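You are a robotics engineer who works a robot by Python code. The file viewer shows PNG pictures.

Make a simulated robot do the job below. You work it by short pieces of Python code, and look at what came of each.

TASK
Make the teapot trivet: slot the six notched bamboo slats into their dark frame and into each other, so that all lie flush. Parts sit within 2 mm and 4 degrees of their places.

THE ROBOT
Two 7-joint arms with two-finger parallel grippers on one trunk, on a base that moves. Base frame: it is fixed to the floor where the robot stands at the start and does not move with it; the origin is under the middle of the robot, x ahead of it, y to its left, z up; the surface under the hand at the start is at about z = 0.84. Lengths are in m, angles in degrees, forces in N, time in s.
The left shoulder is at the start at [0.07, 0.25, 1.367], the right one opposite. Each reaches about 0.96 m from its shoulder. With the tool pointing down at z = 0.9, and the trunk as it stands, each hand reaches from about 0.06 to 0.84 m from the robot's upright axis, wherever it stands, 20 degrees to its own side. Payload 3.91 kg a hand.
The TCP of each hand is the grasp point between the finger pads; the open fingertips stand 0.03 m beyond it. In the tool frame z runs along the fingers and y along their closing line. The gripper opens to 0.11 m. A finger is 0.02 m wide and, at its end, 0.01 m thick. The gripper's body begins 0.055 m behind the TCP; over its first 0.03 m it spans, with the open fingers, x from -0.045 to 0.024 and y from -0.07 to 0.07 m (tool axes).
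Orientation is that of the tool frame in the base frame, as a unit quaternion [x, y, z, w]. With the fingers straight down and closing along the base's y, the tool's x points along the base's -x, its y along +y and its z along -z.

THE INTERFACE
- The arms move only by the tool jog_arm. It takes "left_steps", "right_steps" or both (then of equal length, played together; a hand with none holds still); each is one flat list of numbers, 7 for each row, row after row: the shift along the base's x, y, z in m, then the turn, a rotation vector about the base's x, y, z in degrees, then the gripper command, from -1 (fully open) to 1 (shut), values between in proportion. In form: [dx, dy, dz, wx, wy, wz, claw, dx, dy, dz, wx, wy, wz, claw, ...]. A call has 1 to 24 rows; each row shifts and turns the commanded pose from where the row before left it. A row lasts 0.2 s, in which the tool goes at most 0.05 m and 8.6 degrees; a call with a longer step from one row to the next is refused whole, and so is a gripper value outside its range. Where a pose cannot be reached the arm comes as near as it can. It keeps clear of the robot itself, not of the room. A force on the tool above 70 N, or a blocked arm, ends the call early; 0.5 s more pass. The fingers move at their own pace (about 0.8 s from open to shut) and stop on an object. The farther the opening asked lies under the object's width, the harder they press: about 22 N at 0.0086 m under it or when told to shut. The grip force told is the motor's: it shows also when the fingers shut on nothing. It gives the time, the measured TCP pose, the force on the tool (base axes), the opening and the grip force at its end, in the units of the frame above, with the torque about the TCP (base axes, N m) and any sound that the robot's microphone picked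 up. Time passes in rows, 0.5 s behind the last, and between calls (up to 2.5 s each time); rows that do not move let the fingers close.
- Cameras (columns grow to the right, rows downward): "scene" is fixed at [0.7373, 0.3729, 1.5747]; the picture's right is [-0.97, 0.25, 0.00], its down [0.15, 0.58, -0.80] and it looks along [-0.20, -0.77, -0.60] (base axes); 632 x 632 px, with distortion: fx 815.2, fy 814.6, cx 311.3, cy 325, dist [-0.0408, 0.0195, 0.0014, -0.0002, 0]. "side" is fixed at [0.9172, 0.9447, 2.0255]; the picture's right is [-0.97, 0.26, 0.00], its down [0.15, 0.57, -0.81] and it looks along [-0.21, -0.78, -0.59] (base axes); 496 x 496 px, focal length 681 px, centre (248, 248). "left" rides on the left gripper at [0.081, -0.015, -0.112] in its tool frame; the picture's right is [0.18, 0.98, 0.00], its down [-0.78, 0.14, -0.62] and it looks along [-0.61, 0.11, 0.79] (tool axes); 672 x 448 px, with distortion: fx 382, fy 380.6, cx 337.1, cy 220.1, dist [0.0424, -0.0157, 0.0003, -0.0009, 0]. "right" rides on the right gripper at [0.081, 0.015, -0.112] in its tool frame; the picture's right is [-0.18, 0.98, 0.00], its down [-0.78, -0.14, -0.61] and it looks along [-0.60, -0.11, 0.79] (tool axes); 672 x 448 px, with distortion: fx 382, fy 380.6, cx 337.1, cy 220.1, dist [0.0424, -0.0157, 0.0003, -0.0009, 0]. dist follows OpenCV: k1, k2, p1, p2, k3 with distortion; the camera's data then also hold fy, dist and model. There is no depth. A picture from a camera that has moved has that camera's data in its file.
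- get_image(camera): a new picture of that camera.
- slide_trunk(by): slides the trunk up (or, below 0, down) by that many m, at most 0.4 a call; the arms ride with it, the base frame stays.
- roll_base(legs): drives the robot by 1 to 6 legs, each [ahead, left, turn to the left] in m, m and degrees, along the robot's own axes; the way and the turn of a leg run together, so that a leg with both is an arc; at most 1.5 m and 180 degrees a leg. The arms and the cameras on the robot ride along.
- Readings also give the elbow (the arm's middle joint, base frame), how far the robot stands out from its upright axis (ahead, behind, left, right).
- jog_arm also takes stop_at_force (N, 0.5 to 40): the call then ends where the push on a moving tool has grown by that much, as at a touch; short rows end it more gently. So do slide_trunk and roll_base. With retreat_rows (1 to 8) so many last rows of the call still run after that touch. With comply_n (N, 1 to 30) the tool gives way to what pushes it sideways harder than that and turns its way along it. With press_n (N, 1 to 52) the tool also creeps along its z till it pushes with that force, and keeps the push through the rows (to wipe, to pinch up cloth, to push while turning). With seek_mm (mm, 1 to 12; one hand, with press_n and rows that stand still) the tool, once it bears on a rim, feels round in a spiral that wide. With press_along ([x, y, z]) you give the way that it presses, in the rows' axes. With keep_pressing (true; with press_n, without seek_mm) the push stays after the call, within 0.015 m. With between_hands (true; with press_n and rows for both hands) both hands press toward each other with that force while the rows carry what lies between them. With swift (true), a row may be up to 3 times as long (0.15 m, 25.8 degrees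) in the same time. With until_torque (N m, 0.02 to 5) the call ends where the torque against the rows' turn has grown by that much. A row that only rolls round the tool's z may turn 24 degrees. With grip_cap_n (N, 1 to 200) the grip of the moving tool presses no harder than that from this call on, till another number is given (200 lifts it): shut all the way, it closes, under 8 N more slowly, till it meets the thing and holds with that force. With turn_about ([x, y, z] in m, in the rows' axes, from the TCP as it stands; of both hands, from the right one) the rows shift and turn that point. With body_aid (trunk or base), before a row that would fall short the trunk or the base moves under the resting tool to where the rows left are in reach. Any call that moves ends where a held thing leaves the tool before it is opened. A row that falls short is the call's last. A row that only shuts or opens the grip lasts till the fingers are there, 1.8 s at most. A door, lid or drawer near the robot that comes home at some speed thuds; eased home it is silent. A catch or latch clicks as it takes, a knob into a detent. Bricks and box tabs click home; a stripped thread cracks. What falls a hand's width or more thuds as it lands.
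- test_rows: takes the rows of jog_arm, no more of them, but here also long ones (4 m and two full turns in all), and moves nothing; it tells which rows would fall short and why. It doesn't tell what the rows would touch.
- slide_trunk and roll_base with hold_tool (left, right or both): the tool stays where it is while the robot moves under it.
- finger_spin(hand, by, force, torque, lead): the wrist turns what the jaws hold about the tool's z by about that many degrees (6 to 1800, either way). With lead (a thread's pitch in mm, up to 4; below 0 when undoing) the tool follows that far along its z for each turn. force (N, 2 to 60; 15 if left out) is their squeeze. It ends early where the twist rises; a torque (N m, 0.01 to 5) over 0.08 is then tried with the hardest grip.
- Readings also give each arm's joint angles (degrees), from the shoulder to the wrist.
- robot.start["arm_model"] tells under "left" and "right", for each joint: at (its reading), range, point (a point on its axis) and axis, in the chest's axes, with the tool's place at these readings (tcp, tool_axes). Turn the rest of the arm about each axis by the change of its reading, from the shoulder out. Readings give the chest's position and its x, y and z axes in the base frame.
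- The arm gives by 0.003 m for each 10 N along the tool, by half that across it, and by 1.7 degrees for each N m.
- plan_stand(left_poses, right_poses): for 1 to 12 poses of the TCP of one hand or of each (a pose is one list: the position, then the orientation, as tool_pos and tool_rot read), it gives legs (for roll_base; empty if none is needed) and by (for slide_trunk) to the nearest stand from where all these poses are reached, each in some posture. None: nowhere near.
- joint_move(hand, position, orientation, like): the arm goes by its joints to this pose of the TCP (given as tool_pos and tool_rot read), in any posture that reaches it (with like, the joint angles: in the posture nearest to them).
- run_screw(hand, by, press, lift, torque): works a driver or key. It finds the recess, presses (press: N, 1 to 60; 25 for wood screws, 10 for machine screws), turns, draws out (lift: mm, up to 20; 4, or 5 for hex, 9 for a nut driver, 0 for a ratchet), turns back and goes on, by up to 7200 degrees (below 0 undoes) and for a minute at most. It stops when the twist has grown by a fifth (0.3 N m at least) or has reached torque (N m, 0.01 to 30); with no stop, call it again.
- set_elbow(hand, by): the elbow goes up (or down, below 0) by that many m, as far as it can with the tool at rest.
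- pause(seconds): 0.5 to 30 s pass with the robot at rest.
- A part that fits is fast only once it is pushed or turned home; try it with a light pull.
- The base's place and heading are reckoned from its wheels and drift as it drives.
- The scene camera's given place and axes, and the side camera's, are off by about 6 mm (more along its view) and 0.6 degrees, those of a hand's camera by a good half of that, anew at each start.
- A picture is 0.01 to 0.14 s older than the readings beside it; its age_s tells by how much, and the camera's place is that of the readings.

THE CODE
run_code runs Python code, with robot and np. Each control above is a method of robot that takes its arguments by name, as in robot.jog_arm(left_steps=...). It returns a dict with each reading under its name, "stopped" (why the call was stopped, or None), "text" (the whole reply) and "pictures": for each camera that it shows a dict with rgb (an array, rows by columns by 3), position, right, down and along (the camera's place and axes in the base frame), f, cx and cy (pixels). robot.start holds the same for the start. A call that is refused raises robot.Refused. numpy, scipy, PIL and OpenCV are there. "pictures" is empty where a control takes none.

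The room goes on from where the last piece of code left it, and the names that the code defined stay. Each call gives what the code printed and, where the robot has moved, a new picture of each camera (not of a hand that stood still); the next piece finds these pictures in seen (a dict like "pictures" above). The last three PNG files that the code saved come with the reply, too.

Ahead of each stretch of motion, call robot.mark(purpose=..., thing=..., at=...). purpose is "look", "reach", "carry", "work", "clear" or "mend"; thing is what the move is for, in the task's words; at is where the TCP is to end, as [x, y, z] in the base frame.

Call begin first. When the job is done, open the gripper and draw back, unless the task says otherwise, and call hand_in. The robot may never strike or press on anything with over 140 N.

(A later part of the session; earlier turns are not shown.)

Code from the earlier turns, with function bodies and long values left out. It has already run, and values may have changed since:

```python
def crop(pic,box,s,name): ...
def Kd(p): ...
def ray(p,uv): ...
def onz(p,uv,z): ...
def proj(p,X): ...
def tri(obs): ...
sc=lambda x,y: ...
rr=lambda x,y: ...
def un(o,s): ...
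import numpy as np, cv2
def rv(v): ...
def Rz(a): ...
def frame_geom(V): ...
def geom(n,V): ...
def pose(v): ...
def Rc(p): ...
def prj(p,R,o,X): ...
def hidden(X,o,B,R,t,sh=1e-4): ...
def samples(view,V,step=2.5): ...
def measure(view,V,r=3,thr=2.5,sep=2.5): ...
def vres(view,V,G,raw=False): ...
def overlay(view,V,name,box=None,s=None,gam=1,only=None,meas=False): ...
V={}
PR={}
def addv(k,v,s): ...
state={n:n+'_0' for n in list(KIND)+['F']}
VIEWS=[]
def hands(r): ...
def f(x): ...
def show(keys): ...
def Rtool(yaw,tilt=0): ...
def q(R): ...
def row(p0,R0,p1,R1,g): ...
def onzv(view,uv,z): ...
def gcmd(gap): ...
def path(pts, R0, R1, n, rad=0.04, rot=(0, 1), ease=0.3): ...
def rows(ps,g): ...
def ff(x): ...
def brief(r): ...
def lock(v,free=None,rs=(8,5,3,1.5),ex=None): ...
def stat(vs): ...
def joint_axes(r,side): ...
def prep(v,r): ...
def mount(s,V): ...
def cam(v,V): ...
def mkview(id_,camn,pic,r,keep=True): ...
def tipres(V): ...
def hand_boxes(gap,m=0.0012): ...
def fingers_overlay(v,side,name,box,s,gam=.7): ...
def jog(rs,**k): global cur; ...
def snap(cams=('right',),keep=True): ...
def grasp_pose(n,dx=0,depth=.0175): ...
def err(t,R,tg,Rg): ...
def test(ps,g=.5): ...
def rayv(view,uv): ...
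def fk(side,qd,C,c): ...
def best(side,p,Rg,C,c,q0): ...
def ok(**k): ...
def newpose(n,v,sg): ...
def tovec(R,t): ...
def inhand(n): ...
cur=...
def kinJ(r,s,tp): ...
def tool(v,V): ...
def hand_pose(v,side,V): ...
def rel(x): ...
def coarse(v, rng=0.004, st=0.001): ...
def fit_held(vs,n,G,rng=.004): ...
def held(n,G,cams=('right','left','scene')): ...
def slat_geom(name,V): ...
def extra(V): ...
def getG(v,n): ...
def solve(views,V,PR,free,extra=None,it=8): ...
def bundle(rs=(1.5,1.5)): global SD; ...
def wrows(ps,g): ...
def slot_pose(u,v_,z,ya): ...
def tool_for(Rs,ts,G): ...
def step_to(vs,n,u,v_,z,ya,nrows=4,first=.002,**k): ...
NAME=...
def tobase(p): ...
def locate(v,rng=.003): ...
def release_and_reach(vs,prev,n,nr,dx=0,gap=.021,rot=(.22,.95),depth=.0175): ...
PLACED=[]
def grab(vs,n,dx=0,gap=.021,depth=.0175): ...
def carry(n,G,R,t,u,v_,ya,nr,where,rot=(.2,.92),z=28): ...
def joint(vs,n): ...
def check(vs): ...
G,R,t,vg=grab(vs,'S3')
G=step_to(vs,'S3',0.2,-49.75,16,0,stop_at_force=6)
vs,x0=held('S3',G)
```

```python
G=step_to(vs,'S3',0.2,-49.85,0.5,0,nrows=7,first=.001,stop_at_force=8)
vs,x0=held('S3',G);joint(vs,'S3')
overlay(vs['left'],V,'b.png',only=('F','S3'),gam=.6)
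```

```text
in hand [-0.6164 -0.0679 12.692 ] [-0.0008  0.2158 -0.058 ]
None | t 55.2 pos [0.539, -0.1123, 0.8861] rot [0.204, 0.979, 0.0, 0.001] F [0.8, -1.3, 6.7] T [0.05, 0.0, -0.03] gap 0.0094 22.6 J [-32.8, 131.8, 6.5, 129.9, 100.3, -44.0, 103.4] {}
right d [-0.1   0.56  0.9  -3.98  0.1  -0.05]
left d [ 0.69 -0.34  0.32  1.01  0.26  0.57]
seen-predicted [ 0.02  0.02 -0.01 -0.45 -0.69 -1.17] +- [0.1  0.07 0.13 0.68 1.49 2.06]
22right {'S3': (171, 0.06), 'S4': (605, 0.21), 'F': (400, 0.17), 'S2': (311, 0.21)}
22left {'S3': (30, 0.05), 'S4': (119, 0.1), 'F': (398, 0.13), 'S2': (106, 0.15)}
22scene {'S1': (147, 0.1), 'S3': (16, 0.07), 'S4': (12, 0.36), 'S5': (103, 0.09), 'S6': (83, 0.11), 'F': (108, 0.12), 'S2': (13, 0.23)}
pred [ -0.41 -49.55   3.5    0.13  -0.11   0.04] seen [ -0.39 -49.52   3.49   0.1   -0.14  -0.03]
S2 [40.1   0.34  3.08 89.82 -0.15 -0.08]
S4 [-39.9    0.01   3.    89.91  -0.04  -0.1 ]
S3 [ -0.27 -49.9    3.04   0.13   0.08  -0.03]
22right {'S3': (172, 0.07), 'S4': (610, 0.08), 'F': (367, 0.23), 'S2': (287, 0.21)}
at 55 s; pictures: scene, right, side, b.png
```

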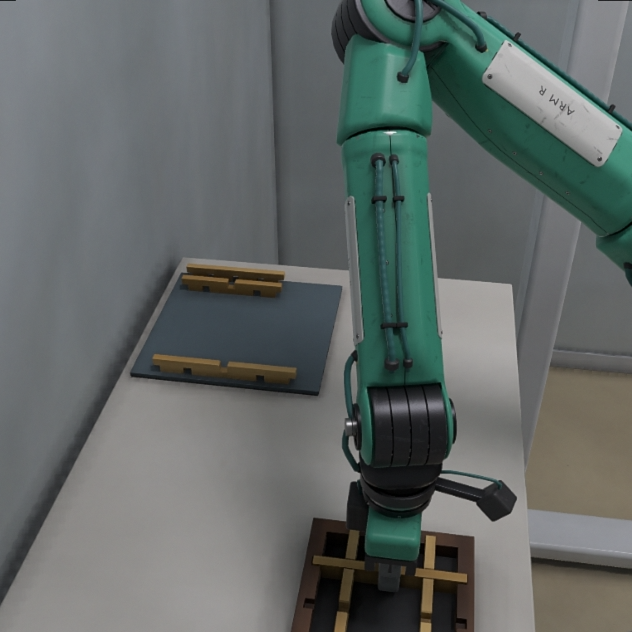

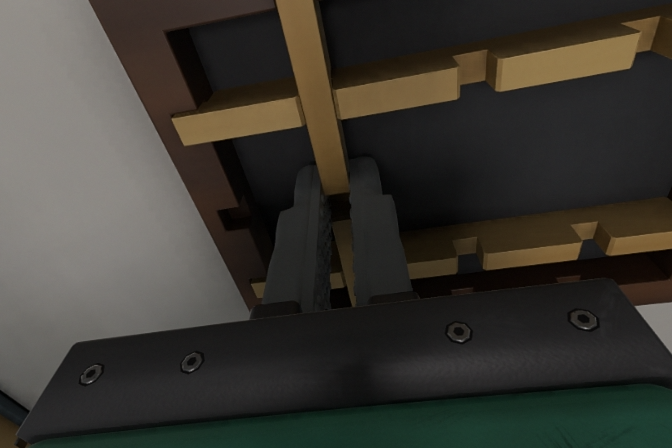

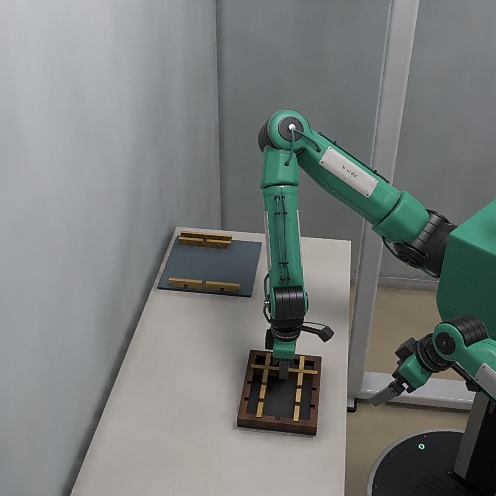

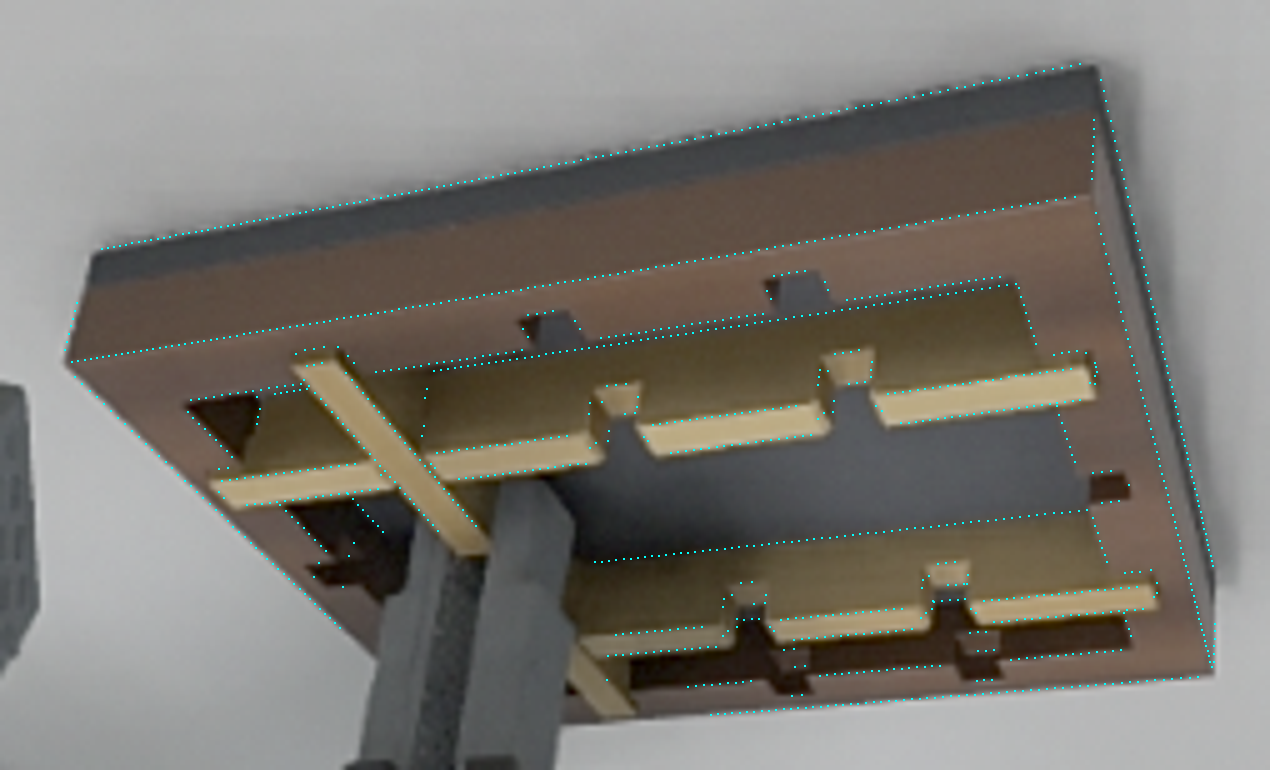

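```python
def seat(n):
    PLACED.append(n);newpose(n,np.r_[V[state[n]][:4],0,0],np.array([.002,.002,.002,.02,.002,.02]))
seat('S3')
vs=release_and_reach(vs,'S3','S5',23);check(vs)
```

```text
None | t 56.2 pos [0.5386, -0.1099, 0.8856] rot [0.204, 0.979, 0.0, 0.0] F [0.2, -0.7, 0.2] T [0.02, 0.02, 0.01] gap 0.0213 0.0 J [-32.8, 131.7, 6.5, 129.9, 100.5, -44.2, 103.3] {}
None | t 61.2 pos [0.6002, -0.6715, 0.9103] rot [0.208, 0.978, -0.001, 0.001] F [0.8, 0.0, -0.4] T [0.01, 0.01, 0.03] gap 0.0213 0.0 J [35.4, 116.5, -76.3, 74.4, 124.3, -62.7, 5.6] {}
d [ 0.06  0.03  0.42 -1.7   0.55  1.17] +- [0.09 0.07 0.11 1.28 1.15 0.46]
23right {'S5': (243, 0.08), 'S6': (181, 0.12)}
(array([ 0.79, -0.32, 27.02]), array([-0.13, -0.16, -0.24]))
frame moved [ 0.06 -0.01  0.   -0.35  0.   -0.  ]
S2 [40.08  0.25  3.05 89.85 -0.13 -0.11]
S4 [-40.29   0.14   3.24  89.96   0.15  -0.09]
S3 [ -0.34 -49.76   3.24   0.23   0.06  -0.17]
23left {'S1': (11, 0.06), 'S3': (66, 0.05), 'S4': (123, 0.08), 'S5': (3, 0.32), 'S6': (1, 0.08), 'F': (453, 0.11), 'S2': (134, 0.13)}
23scene {'S1': (147, 0.08), 'S3': (128, 0.09), 'S4': (36, 0.14), 'S5': (92, 0.09), 'S6': (55, 0.12), 'F': (267, 0.08), 'S2': (38, 0.06)}
at 61 s; pictures: scene, right, side
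```

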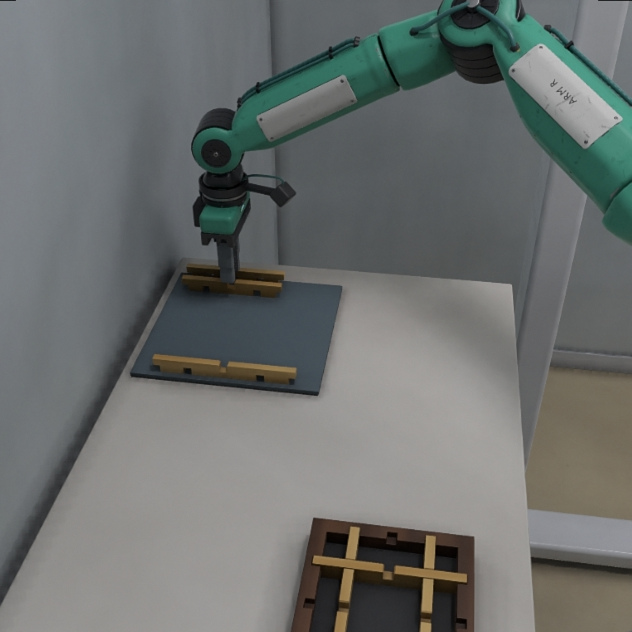

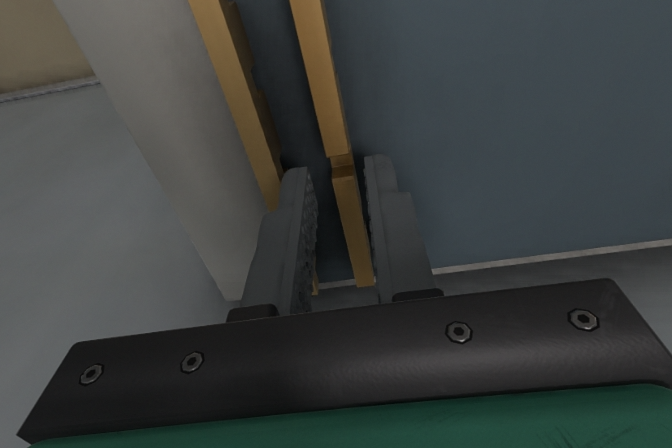

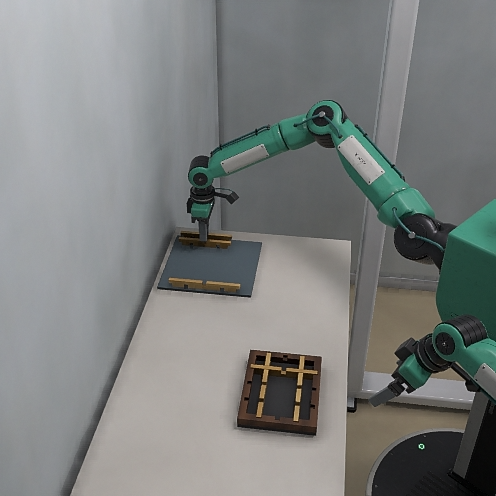

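```python
def inhand(n):
    old=V[state[n]].copy();k=newpose(n,old,np.array([.002,.002,.001,.01,.002,.002]));v=snap()['right'];v['skip']=[m for m in state if m!=n]
    R,t=tool(v,V);Rs,ts=pose(old);g=R.T@(ts-t);g[1]=-.00006;V[k][:3]=t+R@g;V[k][3]=np.arctan2(-R[1,0],-R[0,0]);PR[k]=(V[k].copy(),PR[k][1])
    sd=lock(v,[k],rs=(4,2.5,1.5,1.5));print('moved',(V[k]-old)*1000,'+-',sd[k]*1000);stat([v]);return getG(v,n),R,t,v
def long_rows(pts,R,Rg,nr,g,rot):
    for e in(.4,.36,.33,.3,.27):
        try: return wrows(path(pts,R,Rg,nr,rot=rot,rad=.04,ease=e),g)
        except AssertionError as x: last=x
    raise last
def carry(n,G,R,t,u,v_,ya,nr,where,rot=(.2,.92),z=31):
    tg,Rg=tool_for(*slot_pose(u,v_,z,ya),G)
    rs=long_rows([t,t+[0,0,.08],tg+[0,0,.055],tg],R,Rg,nr,1.,rot);ok(right_steps=rs)
    robot.mark(purpose='carry',thing=NAME[n]+', '+where,at=tobase(tool_for(*slot_pose(u,v_,3.1,ya),G)[0]))
    jog(rs);return held(n,G)
G,R,t,vg=grab(vs,'S5')
vs,x0=carry('S5',G,R,t,0,50,0,24,'across the long slats into the left-hand slots');joint(vs,'S5')
overlay(vs['left'],V,'b.png',only=('F','S5'),gam=.6)
```

```text
None | t 62.8 pos [0.5987, -0.669, 0.8842] rot [0.203, 0.979, -0.001, 0.0] F [-1.0, -0.1, 0.8] T [0.03, 0.01, -0.01] gap 0.0093 22.4 J [36.0, 114.7, -78.9, 74.2, 124.2, -60.2, 5.2] {}
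moved [ 0.3279  1.0495 -0.2701  0.2513  0.9914 -0.5358] +- [0.2083 0.1349 0.3216 0.6175 1.293  1.9503]
24right {'S5': (202, 0.07)}
in hand [-0.463  -0.1032 12.7168] [ 0.1161  0.0574 -0.2726]
None | t 67.9 pos [0.5787, -0.0215, 0.9158] rot [0.203, 0.979, -0.001, 0.0] F [0.4, -0.6, 0.0] T [-0.01, -0.01, 0.01] gap 0.0093 22.4 J [-45.8, 134.3, 29.1, 119.3, 106.6, -55.1, 104.9] {}
right d [ 0.06 -0.07  0.1   0.98 -1.27 -1.86]
left d [ 0.3   0.56  0.04  0.45  1.37 -0.22]
seen-predicted [ 0.16 -0.01  0.12  0.92  4.01 -0.06] +- [0.1  0.07 0.15 0.64 1.45 2.18]
25right {'S3': (356, 0.11), 'S4': (467, 0.11), 'S5': (212, 0.1), 'F': (762, 0.14), 'S2': (220, 0.12)}
25left {'S1': (16, 0.09), 'S3': (67, 0.04), 'S4': (113, 0.09), 'S5': (45, 0.09), 'S6': (1, 0.24), 'F': (412, 0.11), 'S2': (95, 0.11)}
25scene {'S1': (147, 0.09), 'S5': (2, 0.15), 'S6': (106, 0.12), 'F': (17, 0.12)}
pred [-0.36 48.75 31.87 -0.1   0.07  0.04] seen [-0.2  48.74 31.99 -0.05  0.3   0.03]
S2 [40.12  0.28  3.1  89.84 -0.08 -0.06]
S4 [-39.94  -0.02   3.08  89.88  -0.08   0.02]
S3 [ -0.21 -49.75   3.25   0.11  -0.01  -0.01]
S5 [-0.17 48.71 31.93 -0.03  0.31 -0.  ]
25right {'S3': (362, 0.06), 'S4': (464, 0.09), 'S5': (211, 0.09), 'F': (764, 0.12), 'S2': (225, 0.11)}
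at 68 s; pictures: scene, right, side, b.png
```

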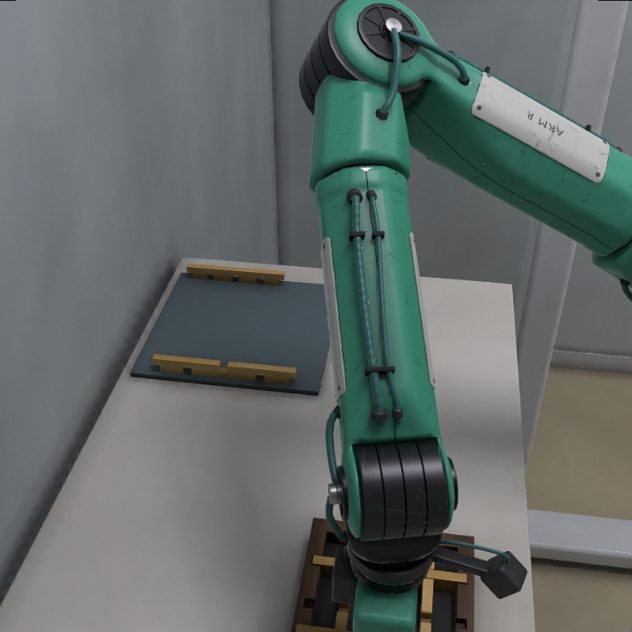

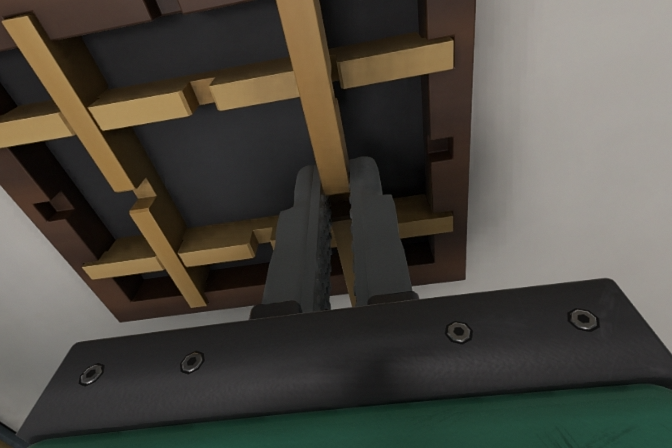

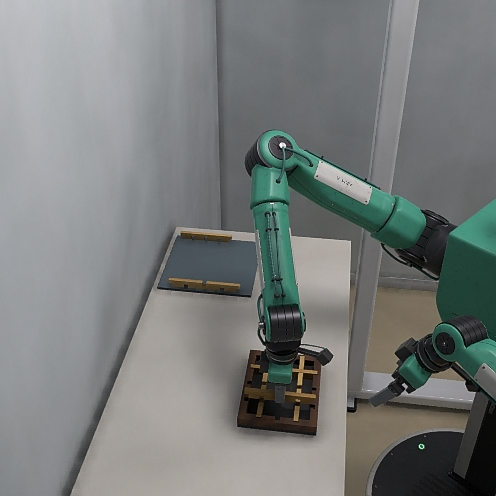

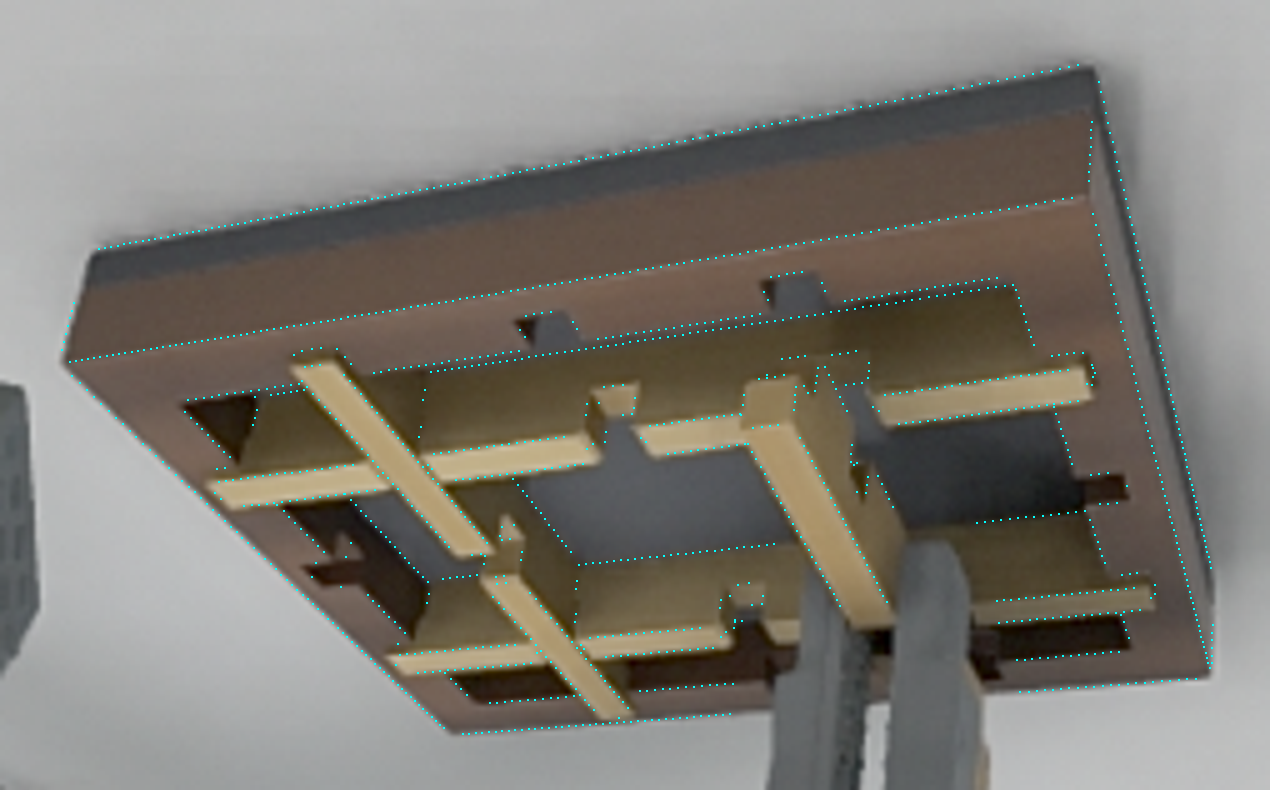

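```python
G=step_to(vs,'S5',0.2,49.8,16,0,stop_at_force=6);st=cur['stopped']
vs,x0=held('S5',G);joint(vs,'S5');e=rel(V[state['S5']])
if st is None and abs(e[0]-.2)<.9 and abs(e[1]-50.05)<.9 and abs(e[3])<.4:
    G=step_to(vs,'S5',0.2,50.05,0.5,0,nrows=7,first=.001,stop_at_force=8)
    vs,x0=held('S5',G);joint(vs,'S5')
overlay(vs['left'],V,'b.png',only=('F','S5'),gam=.6)
```

```text
in hand [-0.6872 -0.1283 12.6793] [ 0.3522  0.0448 -0.2216]
None | t 69.1 pos [0.5789, -0.0193, 0.899] rot [0.203, 0.979, -0.001, 0.0] F [-0.8, -0.1, -0.8] T [-0.02, -0.03, -0.01] gap 0.0093 21.9 J [-47.9, 135.2, 28.7, 118.8, 105.2, -53.2, 105.8] {}
right d [ 0.47 -0.    0.56  0.52 -0.94  0.04]
left d [ 0.39  0.55  0.02  0.08  1.81 -0.16]
seen-predicted [-0.08  0.03  0.09  0.47 -0.9  -1.5 ] +- [0.14 0.09 0.2  0.64 1.47 2.44]
26right {'S3': (347, 0.06), 'S4': (470, 0.09), 'S5': (196, 0.07), 'F': (687, 0.18), 'S2': (236, 0.13)}
26left {'S1': (14, 0.05), 'S3': (67, 0.05), 'S4': (112, 0.09), 'S5': (46, 0.1), 'S6': (1, 0.15), 'F': (412, 0.11), 'S2': (85, 0.11)}
26scene {'S1': (147, 0.09), 'S6': (106, 0.11), 'F': (16, 0.12)}
pred [-0.01 50.57 15.45 -0.03  0.3   0.04] seen [-0.1  50.59 15.55  0.    0.25 -0.05]
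S2 [40.08  0.29  3.15 89.83 -0.07 -0.06]
S4 [-39.92  -0.05   3.11  89.89  -0.03   0.01]
S3 [ -0.06 -49.88   3.12   0.15  -0.02  -0.04]
S5 [-0.07 50.57 15.55  0.01  0.26 -0.05]
26right {'S3': (349, 0.06), 'S4': (470, 0.09), 'S5': (194, 0.07), 'F': (682, 0.18), 'S2': (236, 0.12)}
in hand [-0.6173 -0.107  12.6084] [ 0.3061 -0.0672 -0.1924]
None | t 71.0 pos [0.5806, -0.0201, 0.8859] rot [0.203, 0.979, -0.005, 0.0] F [-0.4, 2.1, 6.4] T [0.09, -0.03, -0.03] gap 0.0093 22.3 J [-49.4, 135.7, 28.3, 118.4, 104.1, -52.1, 106.4] {}
right d [-0.12 -0.32  0.22 -2.37 -2.26 -0.8 ]
left d [ 0.51  0.42 -0.5  -0.59  0.73 -0.16]
seen-predicted [-0.44  0.09  0.6   0.79 -1.71  1.48] +- [0.17 0.11 0.24 0.68 1.54 2.81]
27right {'S3': (314, 0.35), 'S4': (516, 0.24), 'S5': (179, 0.12), 'F': (559, 0.29), 'S2': (223, 0.37)}
27left {'S1': (14, 0.16), 'S3': (62, 0.05), 'S4': (112, 0.09), 'S5': (33, 0.13), 'S6': (1, 0.1), 'F': (352, 0.13), 'S2': (84, 0.12)}
27scene {'S1': (147, 0.09), 'S6': (106, 0.12), 'F': (16, 0.11)}
pred [ 0.29 49.78  2.92 -0.04 -0.27 -0.31] seen [-0.15 49.87  3.52  0.   -0.37 -0.23]
S2 [40.14 -0.5   3.12 89.81 -0.08 -0.03]
S4 [-39.73  -0.44   3.02  89.73  -0.08   0.1 ]
S3 [ -0.21 -49.92   3.21   0.1   -0.07  -0.16]
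S5 [ 0.11 49.66  3.46 -0.04 -0.26 -0.33]
27right {'S3': (317, 0.07), 'S4': (517, 0.08), 'S5': (179, 0.08), 'F': (569, 0.19), 'S2': (208, 0.1)}
at 71 s; pictures: scene, right, side, b.png
```

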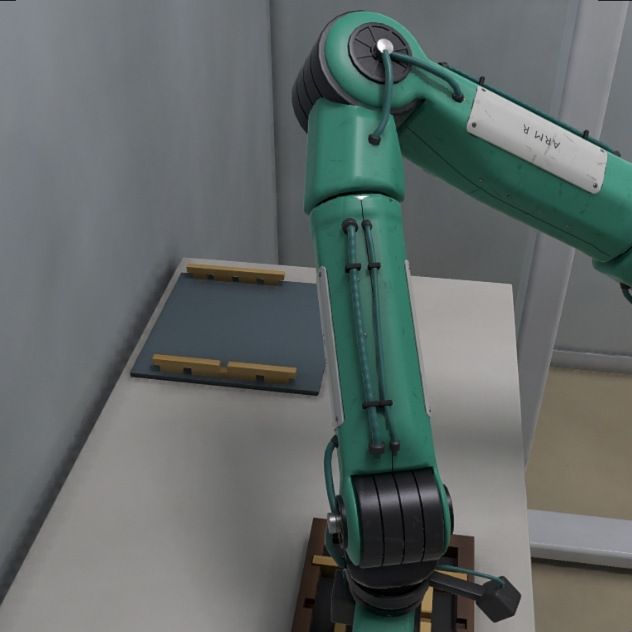

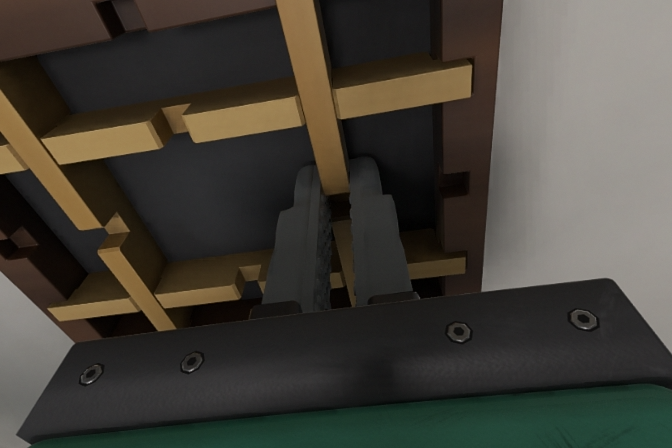

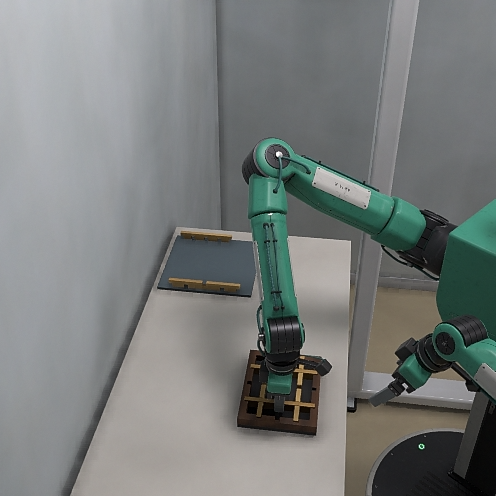

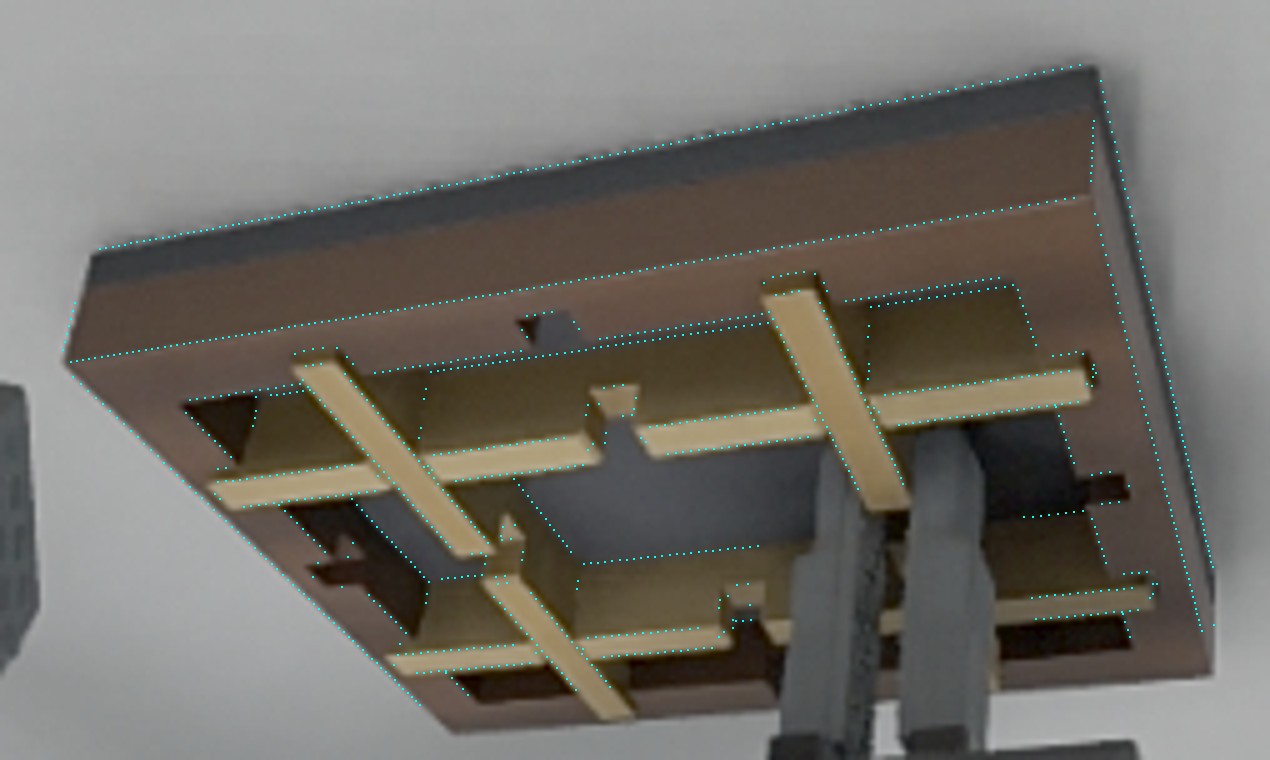

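```python
def release_and_reach(vs,prev,n,nr,dx=0,gap=.021,rot=(.22,.95),depth=.0175):
    R,t=tool(vs['right'],V);tg,Rg=grasp_pose(n,dx,depth)
    rs=long_rows([t,t+[0,0,.077],tg+[0,0,.077],tg+[0,0,.032]],R,Rg,nr,gcmd(gap),rot);ok(right_steps=rs)
    robot.mark(purpose='clear',thing=NAME[prev],at=tobase(t))
    jog([0,0,0,0,0,0,gcmd(gap)])
    robot.mark(purpose='reach',thing=NAME[n],at=tobase(tg))
    jog(rs)
    vs=snap(('right','left','scene'));R,t=locate(vs['right']);print(err(t,R,tg,Rg));return vs
seat('S5')
vs=release_and_reach(vs,'S5','S1',20);check(vs)
```

```text
None | t 72.0 pos [0.5808, -0.0198, 0.8864] rot [0.204, 0.979, -0.006, -0.002] F [0.7, 0.1, -1.5] T [0.04, 0.0, 0.0] gap 0.0213 0.0 J [-49.4, 135.8, 28.3, 118.3, 104.4, -52.2, 106.2] {}
None | t 76.8 pos [0.6451, -0.48, 0.9127] rot [0.204, 0.979, -0.001, -0.002] F [-0.6, 0.1, -0.3] T [-0.01, 0.0, -0.03] gap 0.0213 0.0 J [28.6, 113.9, -56.5, 95.7, 110.3, -64.1, 36.9] {}
d [ 0.22 -0.21 -0.32 -3.79  2.61 -0.36] +- [0.14 0.04 0.21 0.73 1.68 0.35]
28right {'S1': (256, 0.12), 'S6': (62, 0.08)}
(array([ 0.86, -0.51, 29.23]), array([-0.34,  0.26,  0.27]))
frame moved [ 0.07 -0.01 -0.   -0.4   0.    0.  ]
S2 [40.16 -0.55  3.06 89.8  -0.12 -0.11]
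S4 [-40.09  -0.36   3.23  89.85   0.12  -0.1 ]
S3 [ -0.32 -50.06   3.21   0.15   0.06  -0.13]
S5 [ 0.18 49.55  3.28  0.03  0.02 -0.1 ]
28left {'S1': (24, 0.13), 'S3': (68, 0.05), 'S4': (112, 0.08), 'S5': (57, 0.07), 'S6': (1, 0.29), 'F': (448, 0.12), 'S2': (122, 0.12)}
28scene {'S1': (126, 0.1), 'S3': (128, 0.1), 'S4': (36, 0.13), 'F': (267, 0.09), 'S2': (39, 0.08)}
at 77 s; pictures: scene, right, side
```

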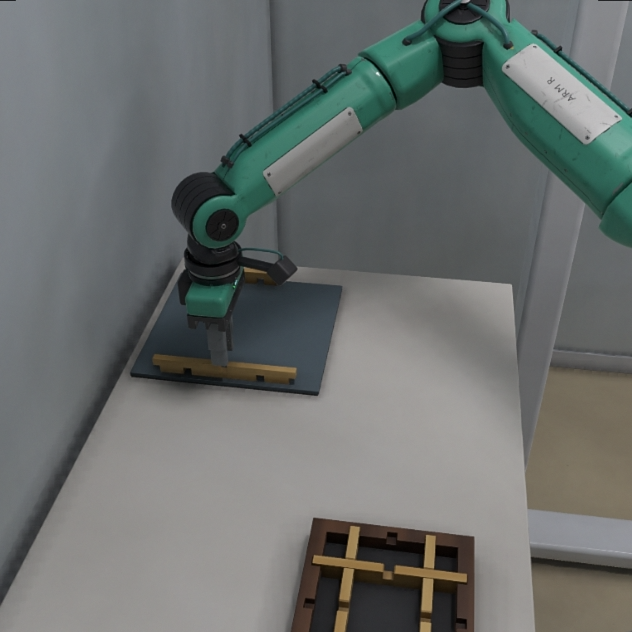

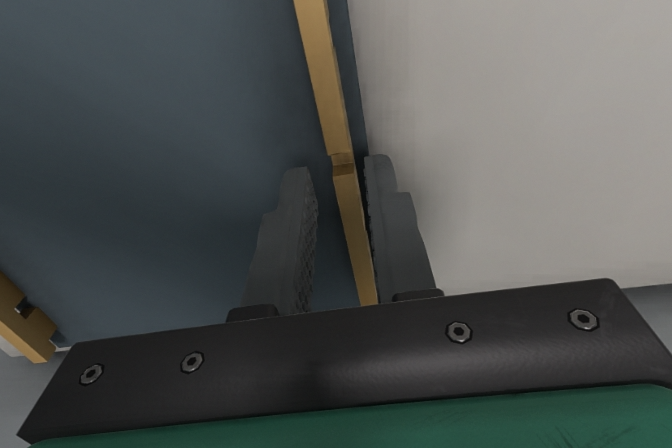

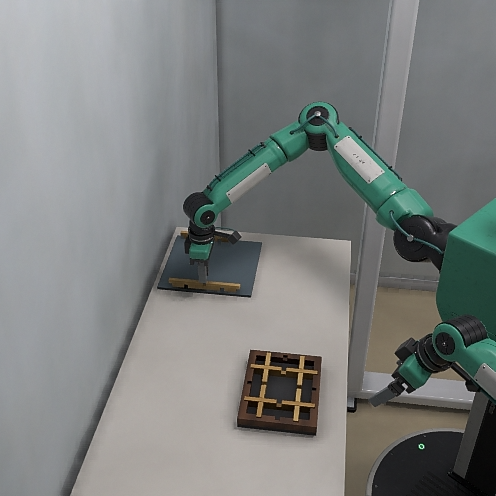

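```python
G,R,t,vg=grab(vs,'S1')
vs,x0=carry('S1',G,R,t,0,-.2,90,20,'across the short slats into the middle slots');joint(vs,'S1')
overlay(vs['left'],V,'b.png',only=('F','S1'),gam=.6)
```

```text
None | t 78.4 pos [0.6449, -0.4787, 0.8836] rot [0.208, 0.978, 0.0, 0.0] F [0.7, 0.1, 1.6] T [-0.01, 0.0, 0.03] gap 0.0097 21.7 J [27.9, 112.1, -58.8, 95.8, 109.0, -60.4, 38.2] {}
moved [ 0.171   0.6337  0.0258  0.6295  1.1632 -0.3957] +- [0.194  0.1334 0.318  0.6013 1.3675 1.8594]
29right {'S1': (245, 0.14)}
in hand [-0.3468 -0.0378 12.6038] [-0.0468  0.0131  0.296 ]
None | t 82.8 pos [0.5596, -0.0663, 0.9154] rot [-0.545, 0.839, 0.003, 0.0] F [0.7, -0.1, -0.2] T [-0.02, -0.01, 0.01] gap 0.0097 22.2 J [51.1, 65.3, -47.9, 125.0, 80.7, -103.1, 16.1] {}
right d [-0.22 -0.59  0.24  1.87  0.82 -0.15]
left d [ 0.55  0.4  -0.48 -0.31  0.98 -0.42]
seen-predicted [ 0.06  0.04 -0.18 -0.93 -0.09  3.13] +- [0.04 0.05 0.05 0.53 1.39 0.84]
30right {'S1': (238, 0.09), 'S3': (338, 0.38), 'S4': (275, 0.29), 'S5': (131, 0.32), 'F': (585, 0.14), 'S2': (237, 0.17)}
30left {'S1': (126, 0.12), 'S3': (40, 0.1), 'S4': (112, 0.08), 'S5': (43, 0.09), 'S6': (1, 0.07), 'F': (395, 0.11), 'S2': (7, 0.17)}
30scene {'S1': (19, 0.11), 'S4': (7, 0.26), 'S6': (106, 0.12), 'F': (30, 0.16), 'S2': (9, 0.14)}
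pred [ 0.39 -0.54 32.14 89.98  0.36 -0.28] seen [ 0.35 -0.48 31.96 89.93  0.36 -0.1 ]
S2 [40.15 -0.32  3.23 89.73 -0.03  0.15]
S4 [-39.89  -0.32   3.15  89.79   0.04  -0.  ]
S3 [ -0.22 -50.05   3.3    0.06  -0.02   0.03]
S5 [ 0.26 49.56  3.32 -0.07  0.02 -0.03]
S1 [ 0.29 -0.46 32.04 89.9   0.34 -0.08]
30right {'S1': (238, 0.08), 'S3': (339, 0.11), 'S4': (260, 0.09), 'S5': (128, 0.07), 'F': (589, 0.11), 'S2': (243, 0.08)}
at 83 s; pictures: scene, right, side, b.png
```

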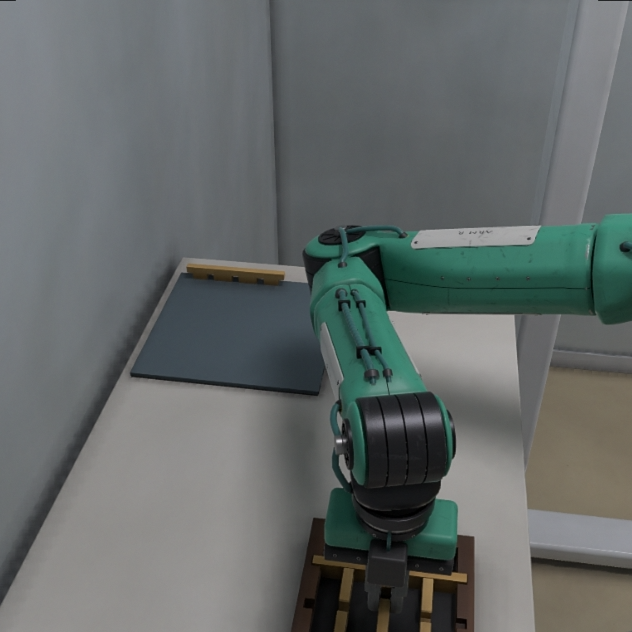

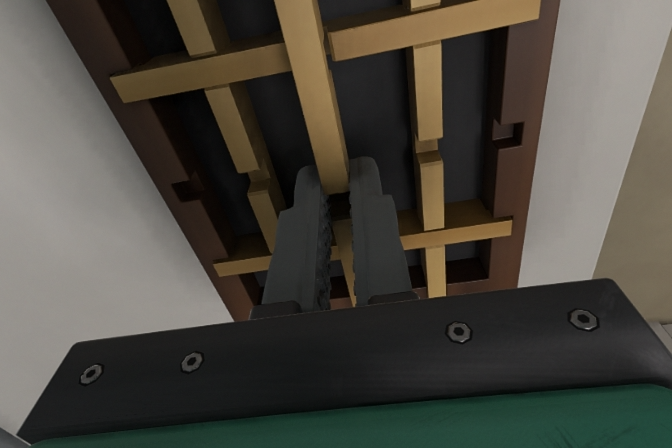

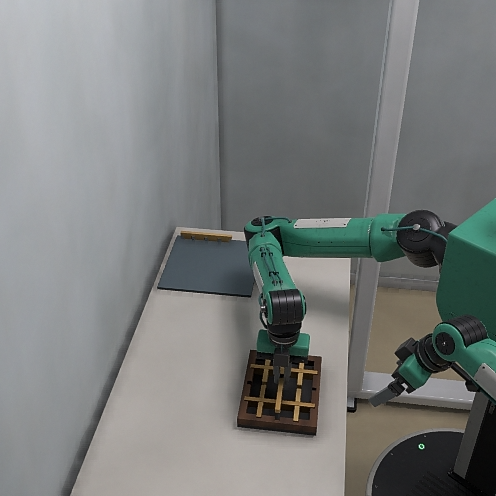

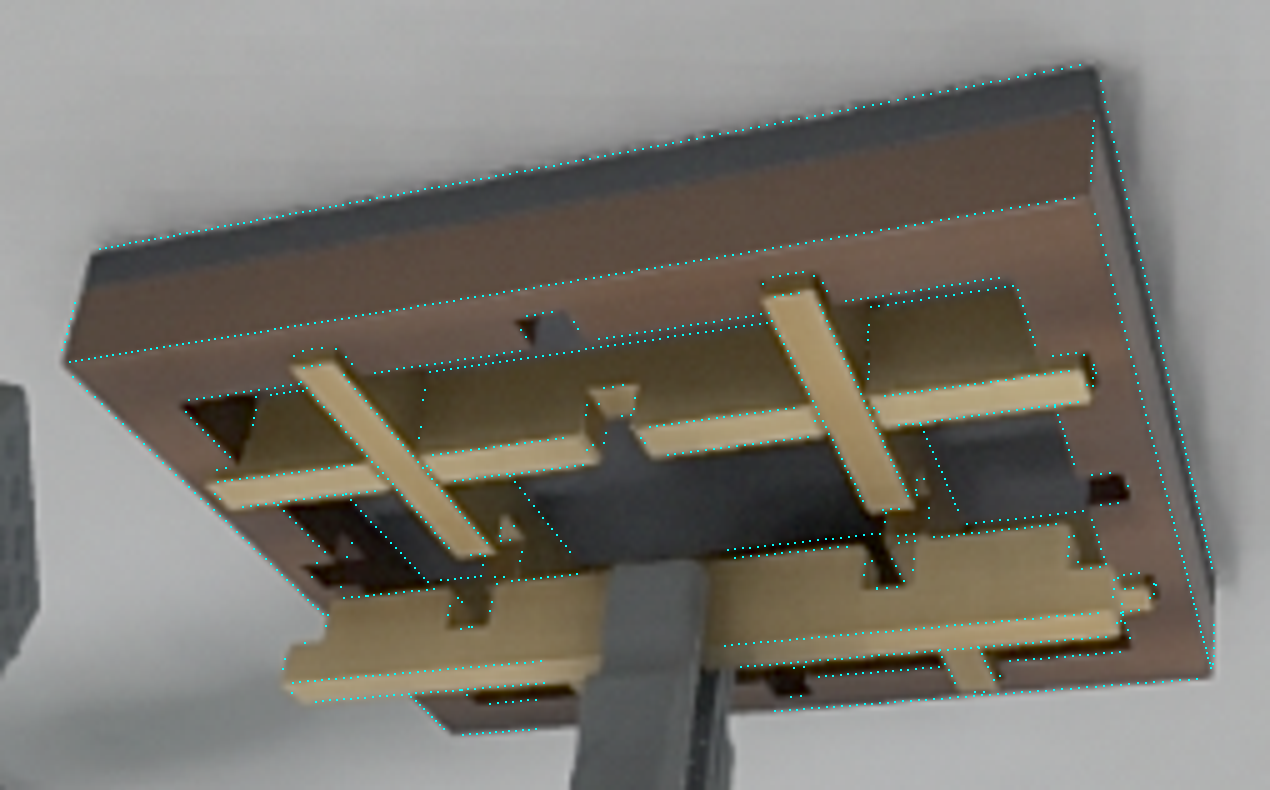

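```python
print(cur['right_elbow']);assert cur['right_elbow'][2]>.98
G=step_to(vs,'S1',0.1,-.35,16,89.9,stop_at_force=6);st=cur['stopped'];print(cur['right_elbow'])
vs,x0=held('S1',G);joint(vs,'S1');e=rel(V[state['S1']])
if st is None and abs(e[0]-.1)<.9 and abs(e[1]+.2)<.9 and abs(e[3]-89.9)<.4:
    G=step_to(vs,'S1',0.05,-.15,0.5,89.9,nrows=7,first=.001,stop_at_force=8);print(cur['right_elbow'])
    vs,x0=held('S1',G);joint(vs,'S1')
overlay(vs['left'],V,'b.png',only=('F','S1'),gam=.6)
```

```text
[0.4871, -0.4252, 1.0259]
in hand [-0.3968 -0.0153 12.7881] [-0.0466  0.1305  0.2347]
None | t 84.0 pos [0.5612, -0.0667, 0.8993] rot [-0.544, 0.839, 0.0, 0.002] F [0.0, 0.5, 0.1] T [-0.01, 0.02, -0.03] gap 0.0097 22.7 J [49.4, 65.3, -48.8, 125.1, 78.4, -101.4, 15.9] {}
[0.4832, -0.4269, 1.0181]
right d [-1.15 -0.52  0.34 -0.64  0.95 -0.27]
left d [ 0.3   0.42 -0.33 -0.33  1.05  0.11]
seen-predicted [ 0.09 -0.02 -0.06 -0.34 -0.28  0.05] +- [0.04 0.06 0.05 0.59 1.43 0.88]
31right {'S1': (227, 0.08), 'S3': (386, 0.08), 'S4': (283, 0.13), 'S5': (126, 0.08), 'F': (583, 0.1), 'S2': (267, 0.07)}
31left {'S1': (133, 0.11), 'S3': (39, 0.1), 'S4': (114, 0.09), 'S5': (48, 0.1), 'S6': (1, 0.02), 'F': (366, 0.13), 'S2': (61, 0.11)}
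31scene {'S1': (6, 0.06), 'S4': (1, 0.84), 'S6': (106, 0.11), 'F': (11, 0.15), 'S2': (6, 0.1)}
pred [-0.14 -0.3  15.66 89.9  -0.06 -0.1 ] seen [-0.11 -0.22 15.59 89.88 -0.08 -0.1 ]
S2 [40.21 -0.27  3.14 89.78 -0.06 -0.01]
S4 [-39.9   -0.3    3.15  89.82  -0.01  -0.04]
S3 [ -0.24 -50.07   3.33   0.05  -0.01   0.01]
S5 [ 0.25 49.52  3.33 -0.07  0.01 -0.04]
S1 [-0.11 -0.23 15.6  89.88 -0.07 -0.13]
31right {'S1': (227, 0.08), 'S3': (385, 0.08), 'S4': (270, 0.1), 'S5': (118, 0.07), 'F': (583, 0.1), 'S2': (265, 0.07)}
in hand [-0.4785 -0.0381 12.852 ] [-0.0607  0.1123  0.2184]
None | t 85.8 pos [0.5596, -0.0672, 0.8862] rot [-0.544, 0.839, -0.001, 0.001] F [0.2, -0.7, 6.6] T [-0.03, 0.05, 0.01] gap 0.0097 22.1 J [48.2, 65.2, -49.5, 124.7, 77.0, -100.2, 15.4] {}
[0.4825, -0.4233, 1.0182]
right d [-0.26  0.44  0.56 -0.52  1.17 -0.08]
left d [ 0.37  0.22 -0.45  0.16  0.27  0.1 ]
seen-predicted [ 0.1  -0.05 -0.14 -0.25  0.16 -0.93] +- [0.04 0.06 0.06 0.61 1.51 1.01]
32right {'S1': (199, 0.07), 'S3': (479, 0.58), 'S4': (306, 0.11), 'S5': (107, 0.1), 'F': (603, 0.17), 'S2': (293, 0.13)}
32left {'S1': (112, 0.11), 'S3': (41, 0.04), 'S4': (107, 0.08), 'S5': (50, 0.09), 'S6': (1, 0.25), 'F': (360, 0.13), 'S2': (37, 0.08)}
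32scene {'S6': (106, 0.12), 'F': (11, 0.16), 'S2': (2, 0.04)}
pred [-0.15 -0.23  3.13 89.97 -0.07  0.06] seen [-0.1  -0.13  2.99 89.95 -0.06  0.  ]
S2 [40.18 -0.38  3.25 89.76 -0.11  0.09]
S4 [-39.9   -0.37   3.18  89.82  -0.03  -0.07]
S3 [ -0.24 -50.36   3.38   0.01  -0.01   0.04]
S5 [-0.09 49.48  3.35 -0.07  0.04 -0.03]
S1 [-0.08 -0.22  3.02 89.96 -0.03  0.  ]
32right {'S1': (199, 0.07), 'S3': (475, 0.09), 'S4': (316, 0.1), 'S5': (107, 0.1), 'F': (602, 0.14), 'S2': (304, 0.08)}
at 86 s; pictures: scene, right, side, b.png
```

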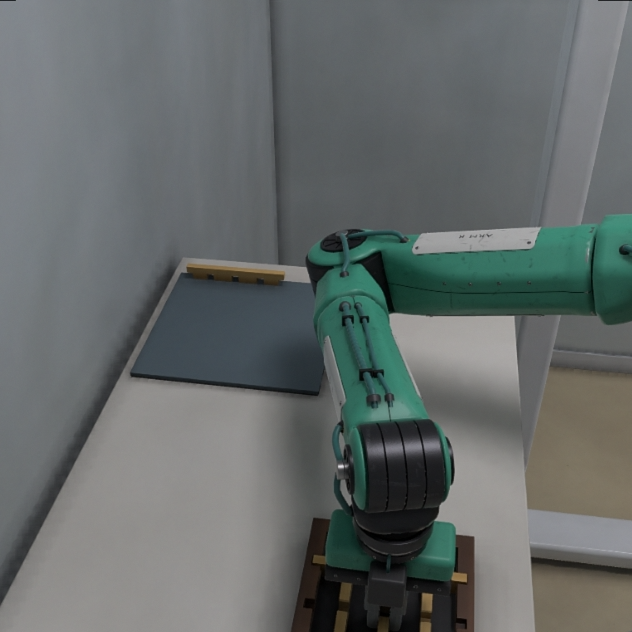

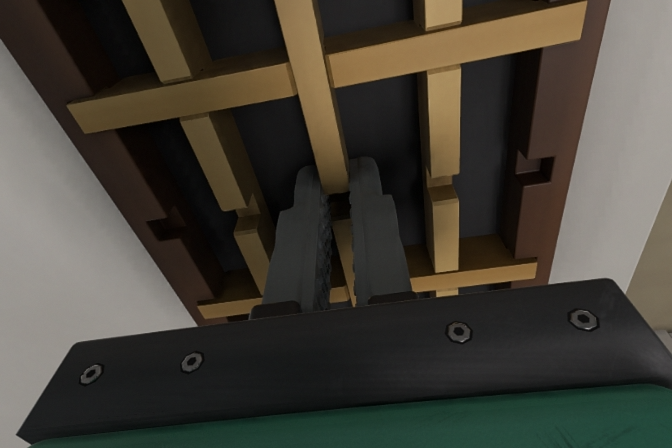

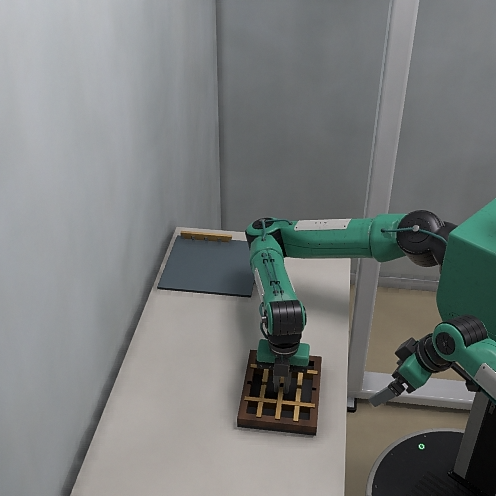

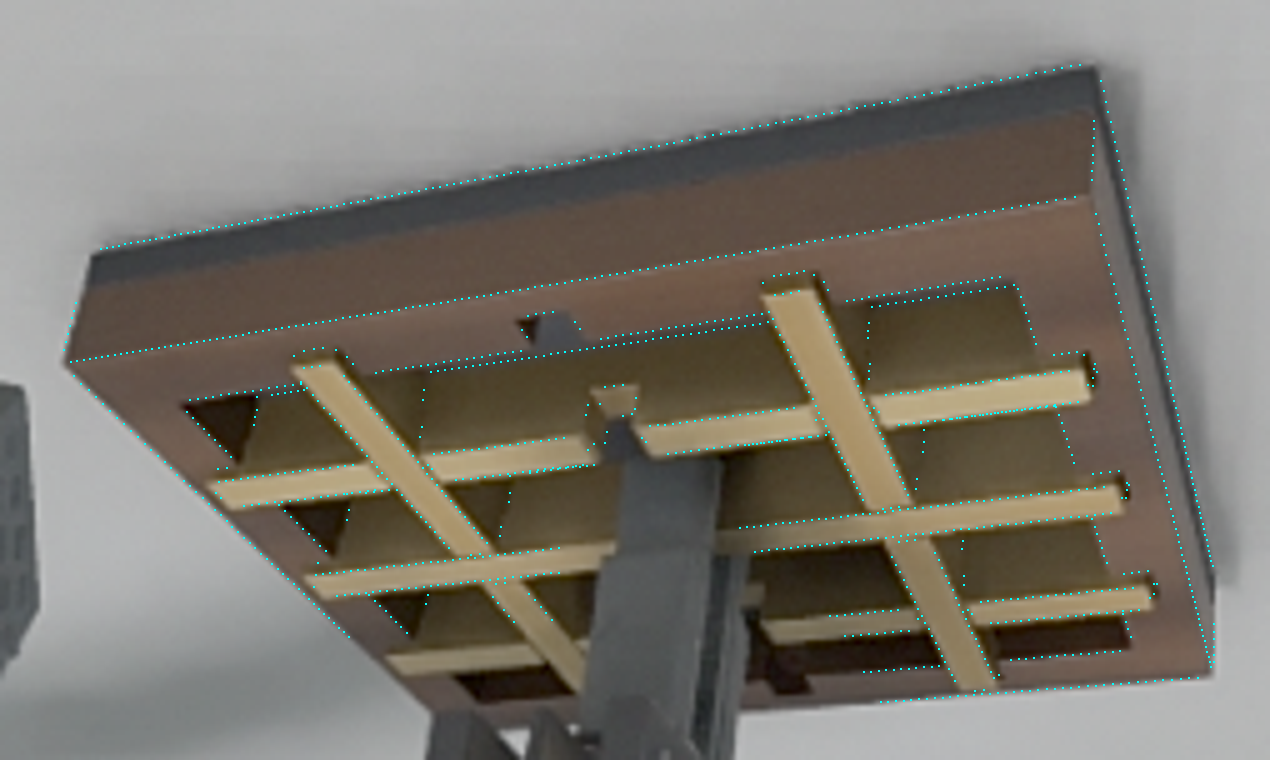

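```python
seat('S1')
vs=release_and_reach(vs,'S1','S6',24,dx=-.02);check(vs);print(cur['right_elbow'])
overlay(vs['right'],V,'a.png',box=(200,0,480,320),s=3)
```

```text
None | t 87.1 pos [0.5604, -0.0667, 0.8872] rot [-0.545, 0.839, 0.0, 0.001] F [0.3, 0.2, -0.1] T [-0.01, -0.01, 0.01] gap 0.0215 0.1 J [48.2, 65.3, -49.5, 124.6, 77.1, -100.2, 15.4] {}
None | t 92.4 pos [0.5704, -0.6926, 0.9122] rot [0.205, 0.979, -0.003, -0.001] F [0.1, -0.3, 0.0] T [0.02, 0.0, 0.04] gap 0.0215 0.0 J [51.3, 118.1, -84.2, 74.7, 115.8, -67.9, 5.3] {}
d [ 0.   -0.62  0.06  1.76  2.58  0.4 ] +- [0.11 0.16 0.64 1.92 2.21 0.59]
33right {'S6': (224, 0.09)}
(array([ 0.65, -0.05, 28.87]), array([-0.18,  0.2 ,  0.08]))
frame moved [ 0.08 -0.03  0.   -0.05  0.   -0.  ]
S2 [40.16 -0.52  3.08 89.78 -0.12 -0.07]
S4 [-40.12  -0.32   3.22  89.85   0.14  -0.08]
S3 [ -0.32 -50.1    3.42   0.2    0.06  -0.3 ]
S5 [-0.13 49.39  2.92 -0.09  0.01  0.09]
S1 [-0.   -0.34  3.11 89.93  0.05 -0.05]
33left {'S1': (122, 0.09), 'S3': (58, 0.05), 'S4': (84, 0.07), 'S5': (49, 0.05), 'S6': (1, 0.12), 'F': (430, 0.12), 'S2': (87, 0.09)}
33scene {'S1': (88, 0.12), 'S3': (124, 0.1), 'S4': (36, 0.13), 'S6': (90, 0.12), 'F': (255, 0.08), 'S2': (39, 0.07)}
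[0.2427, -0.5644, 1.2357]
at 92 s; pictures: scene, right, side, a.png
```

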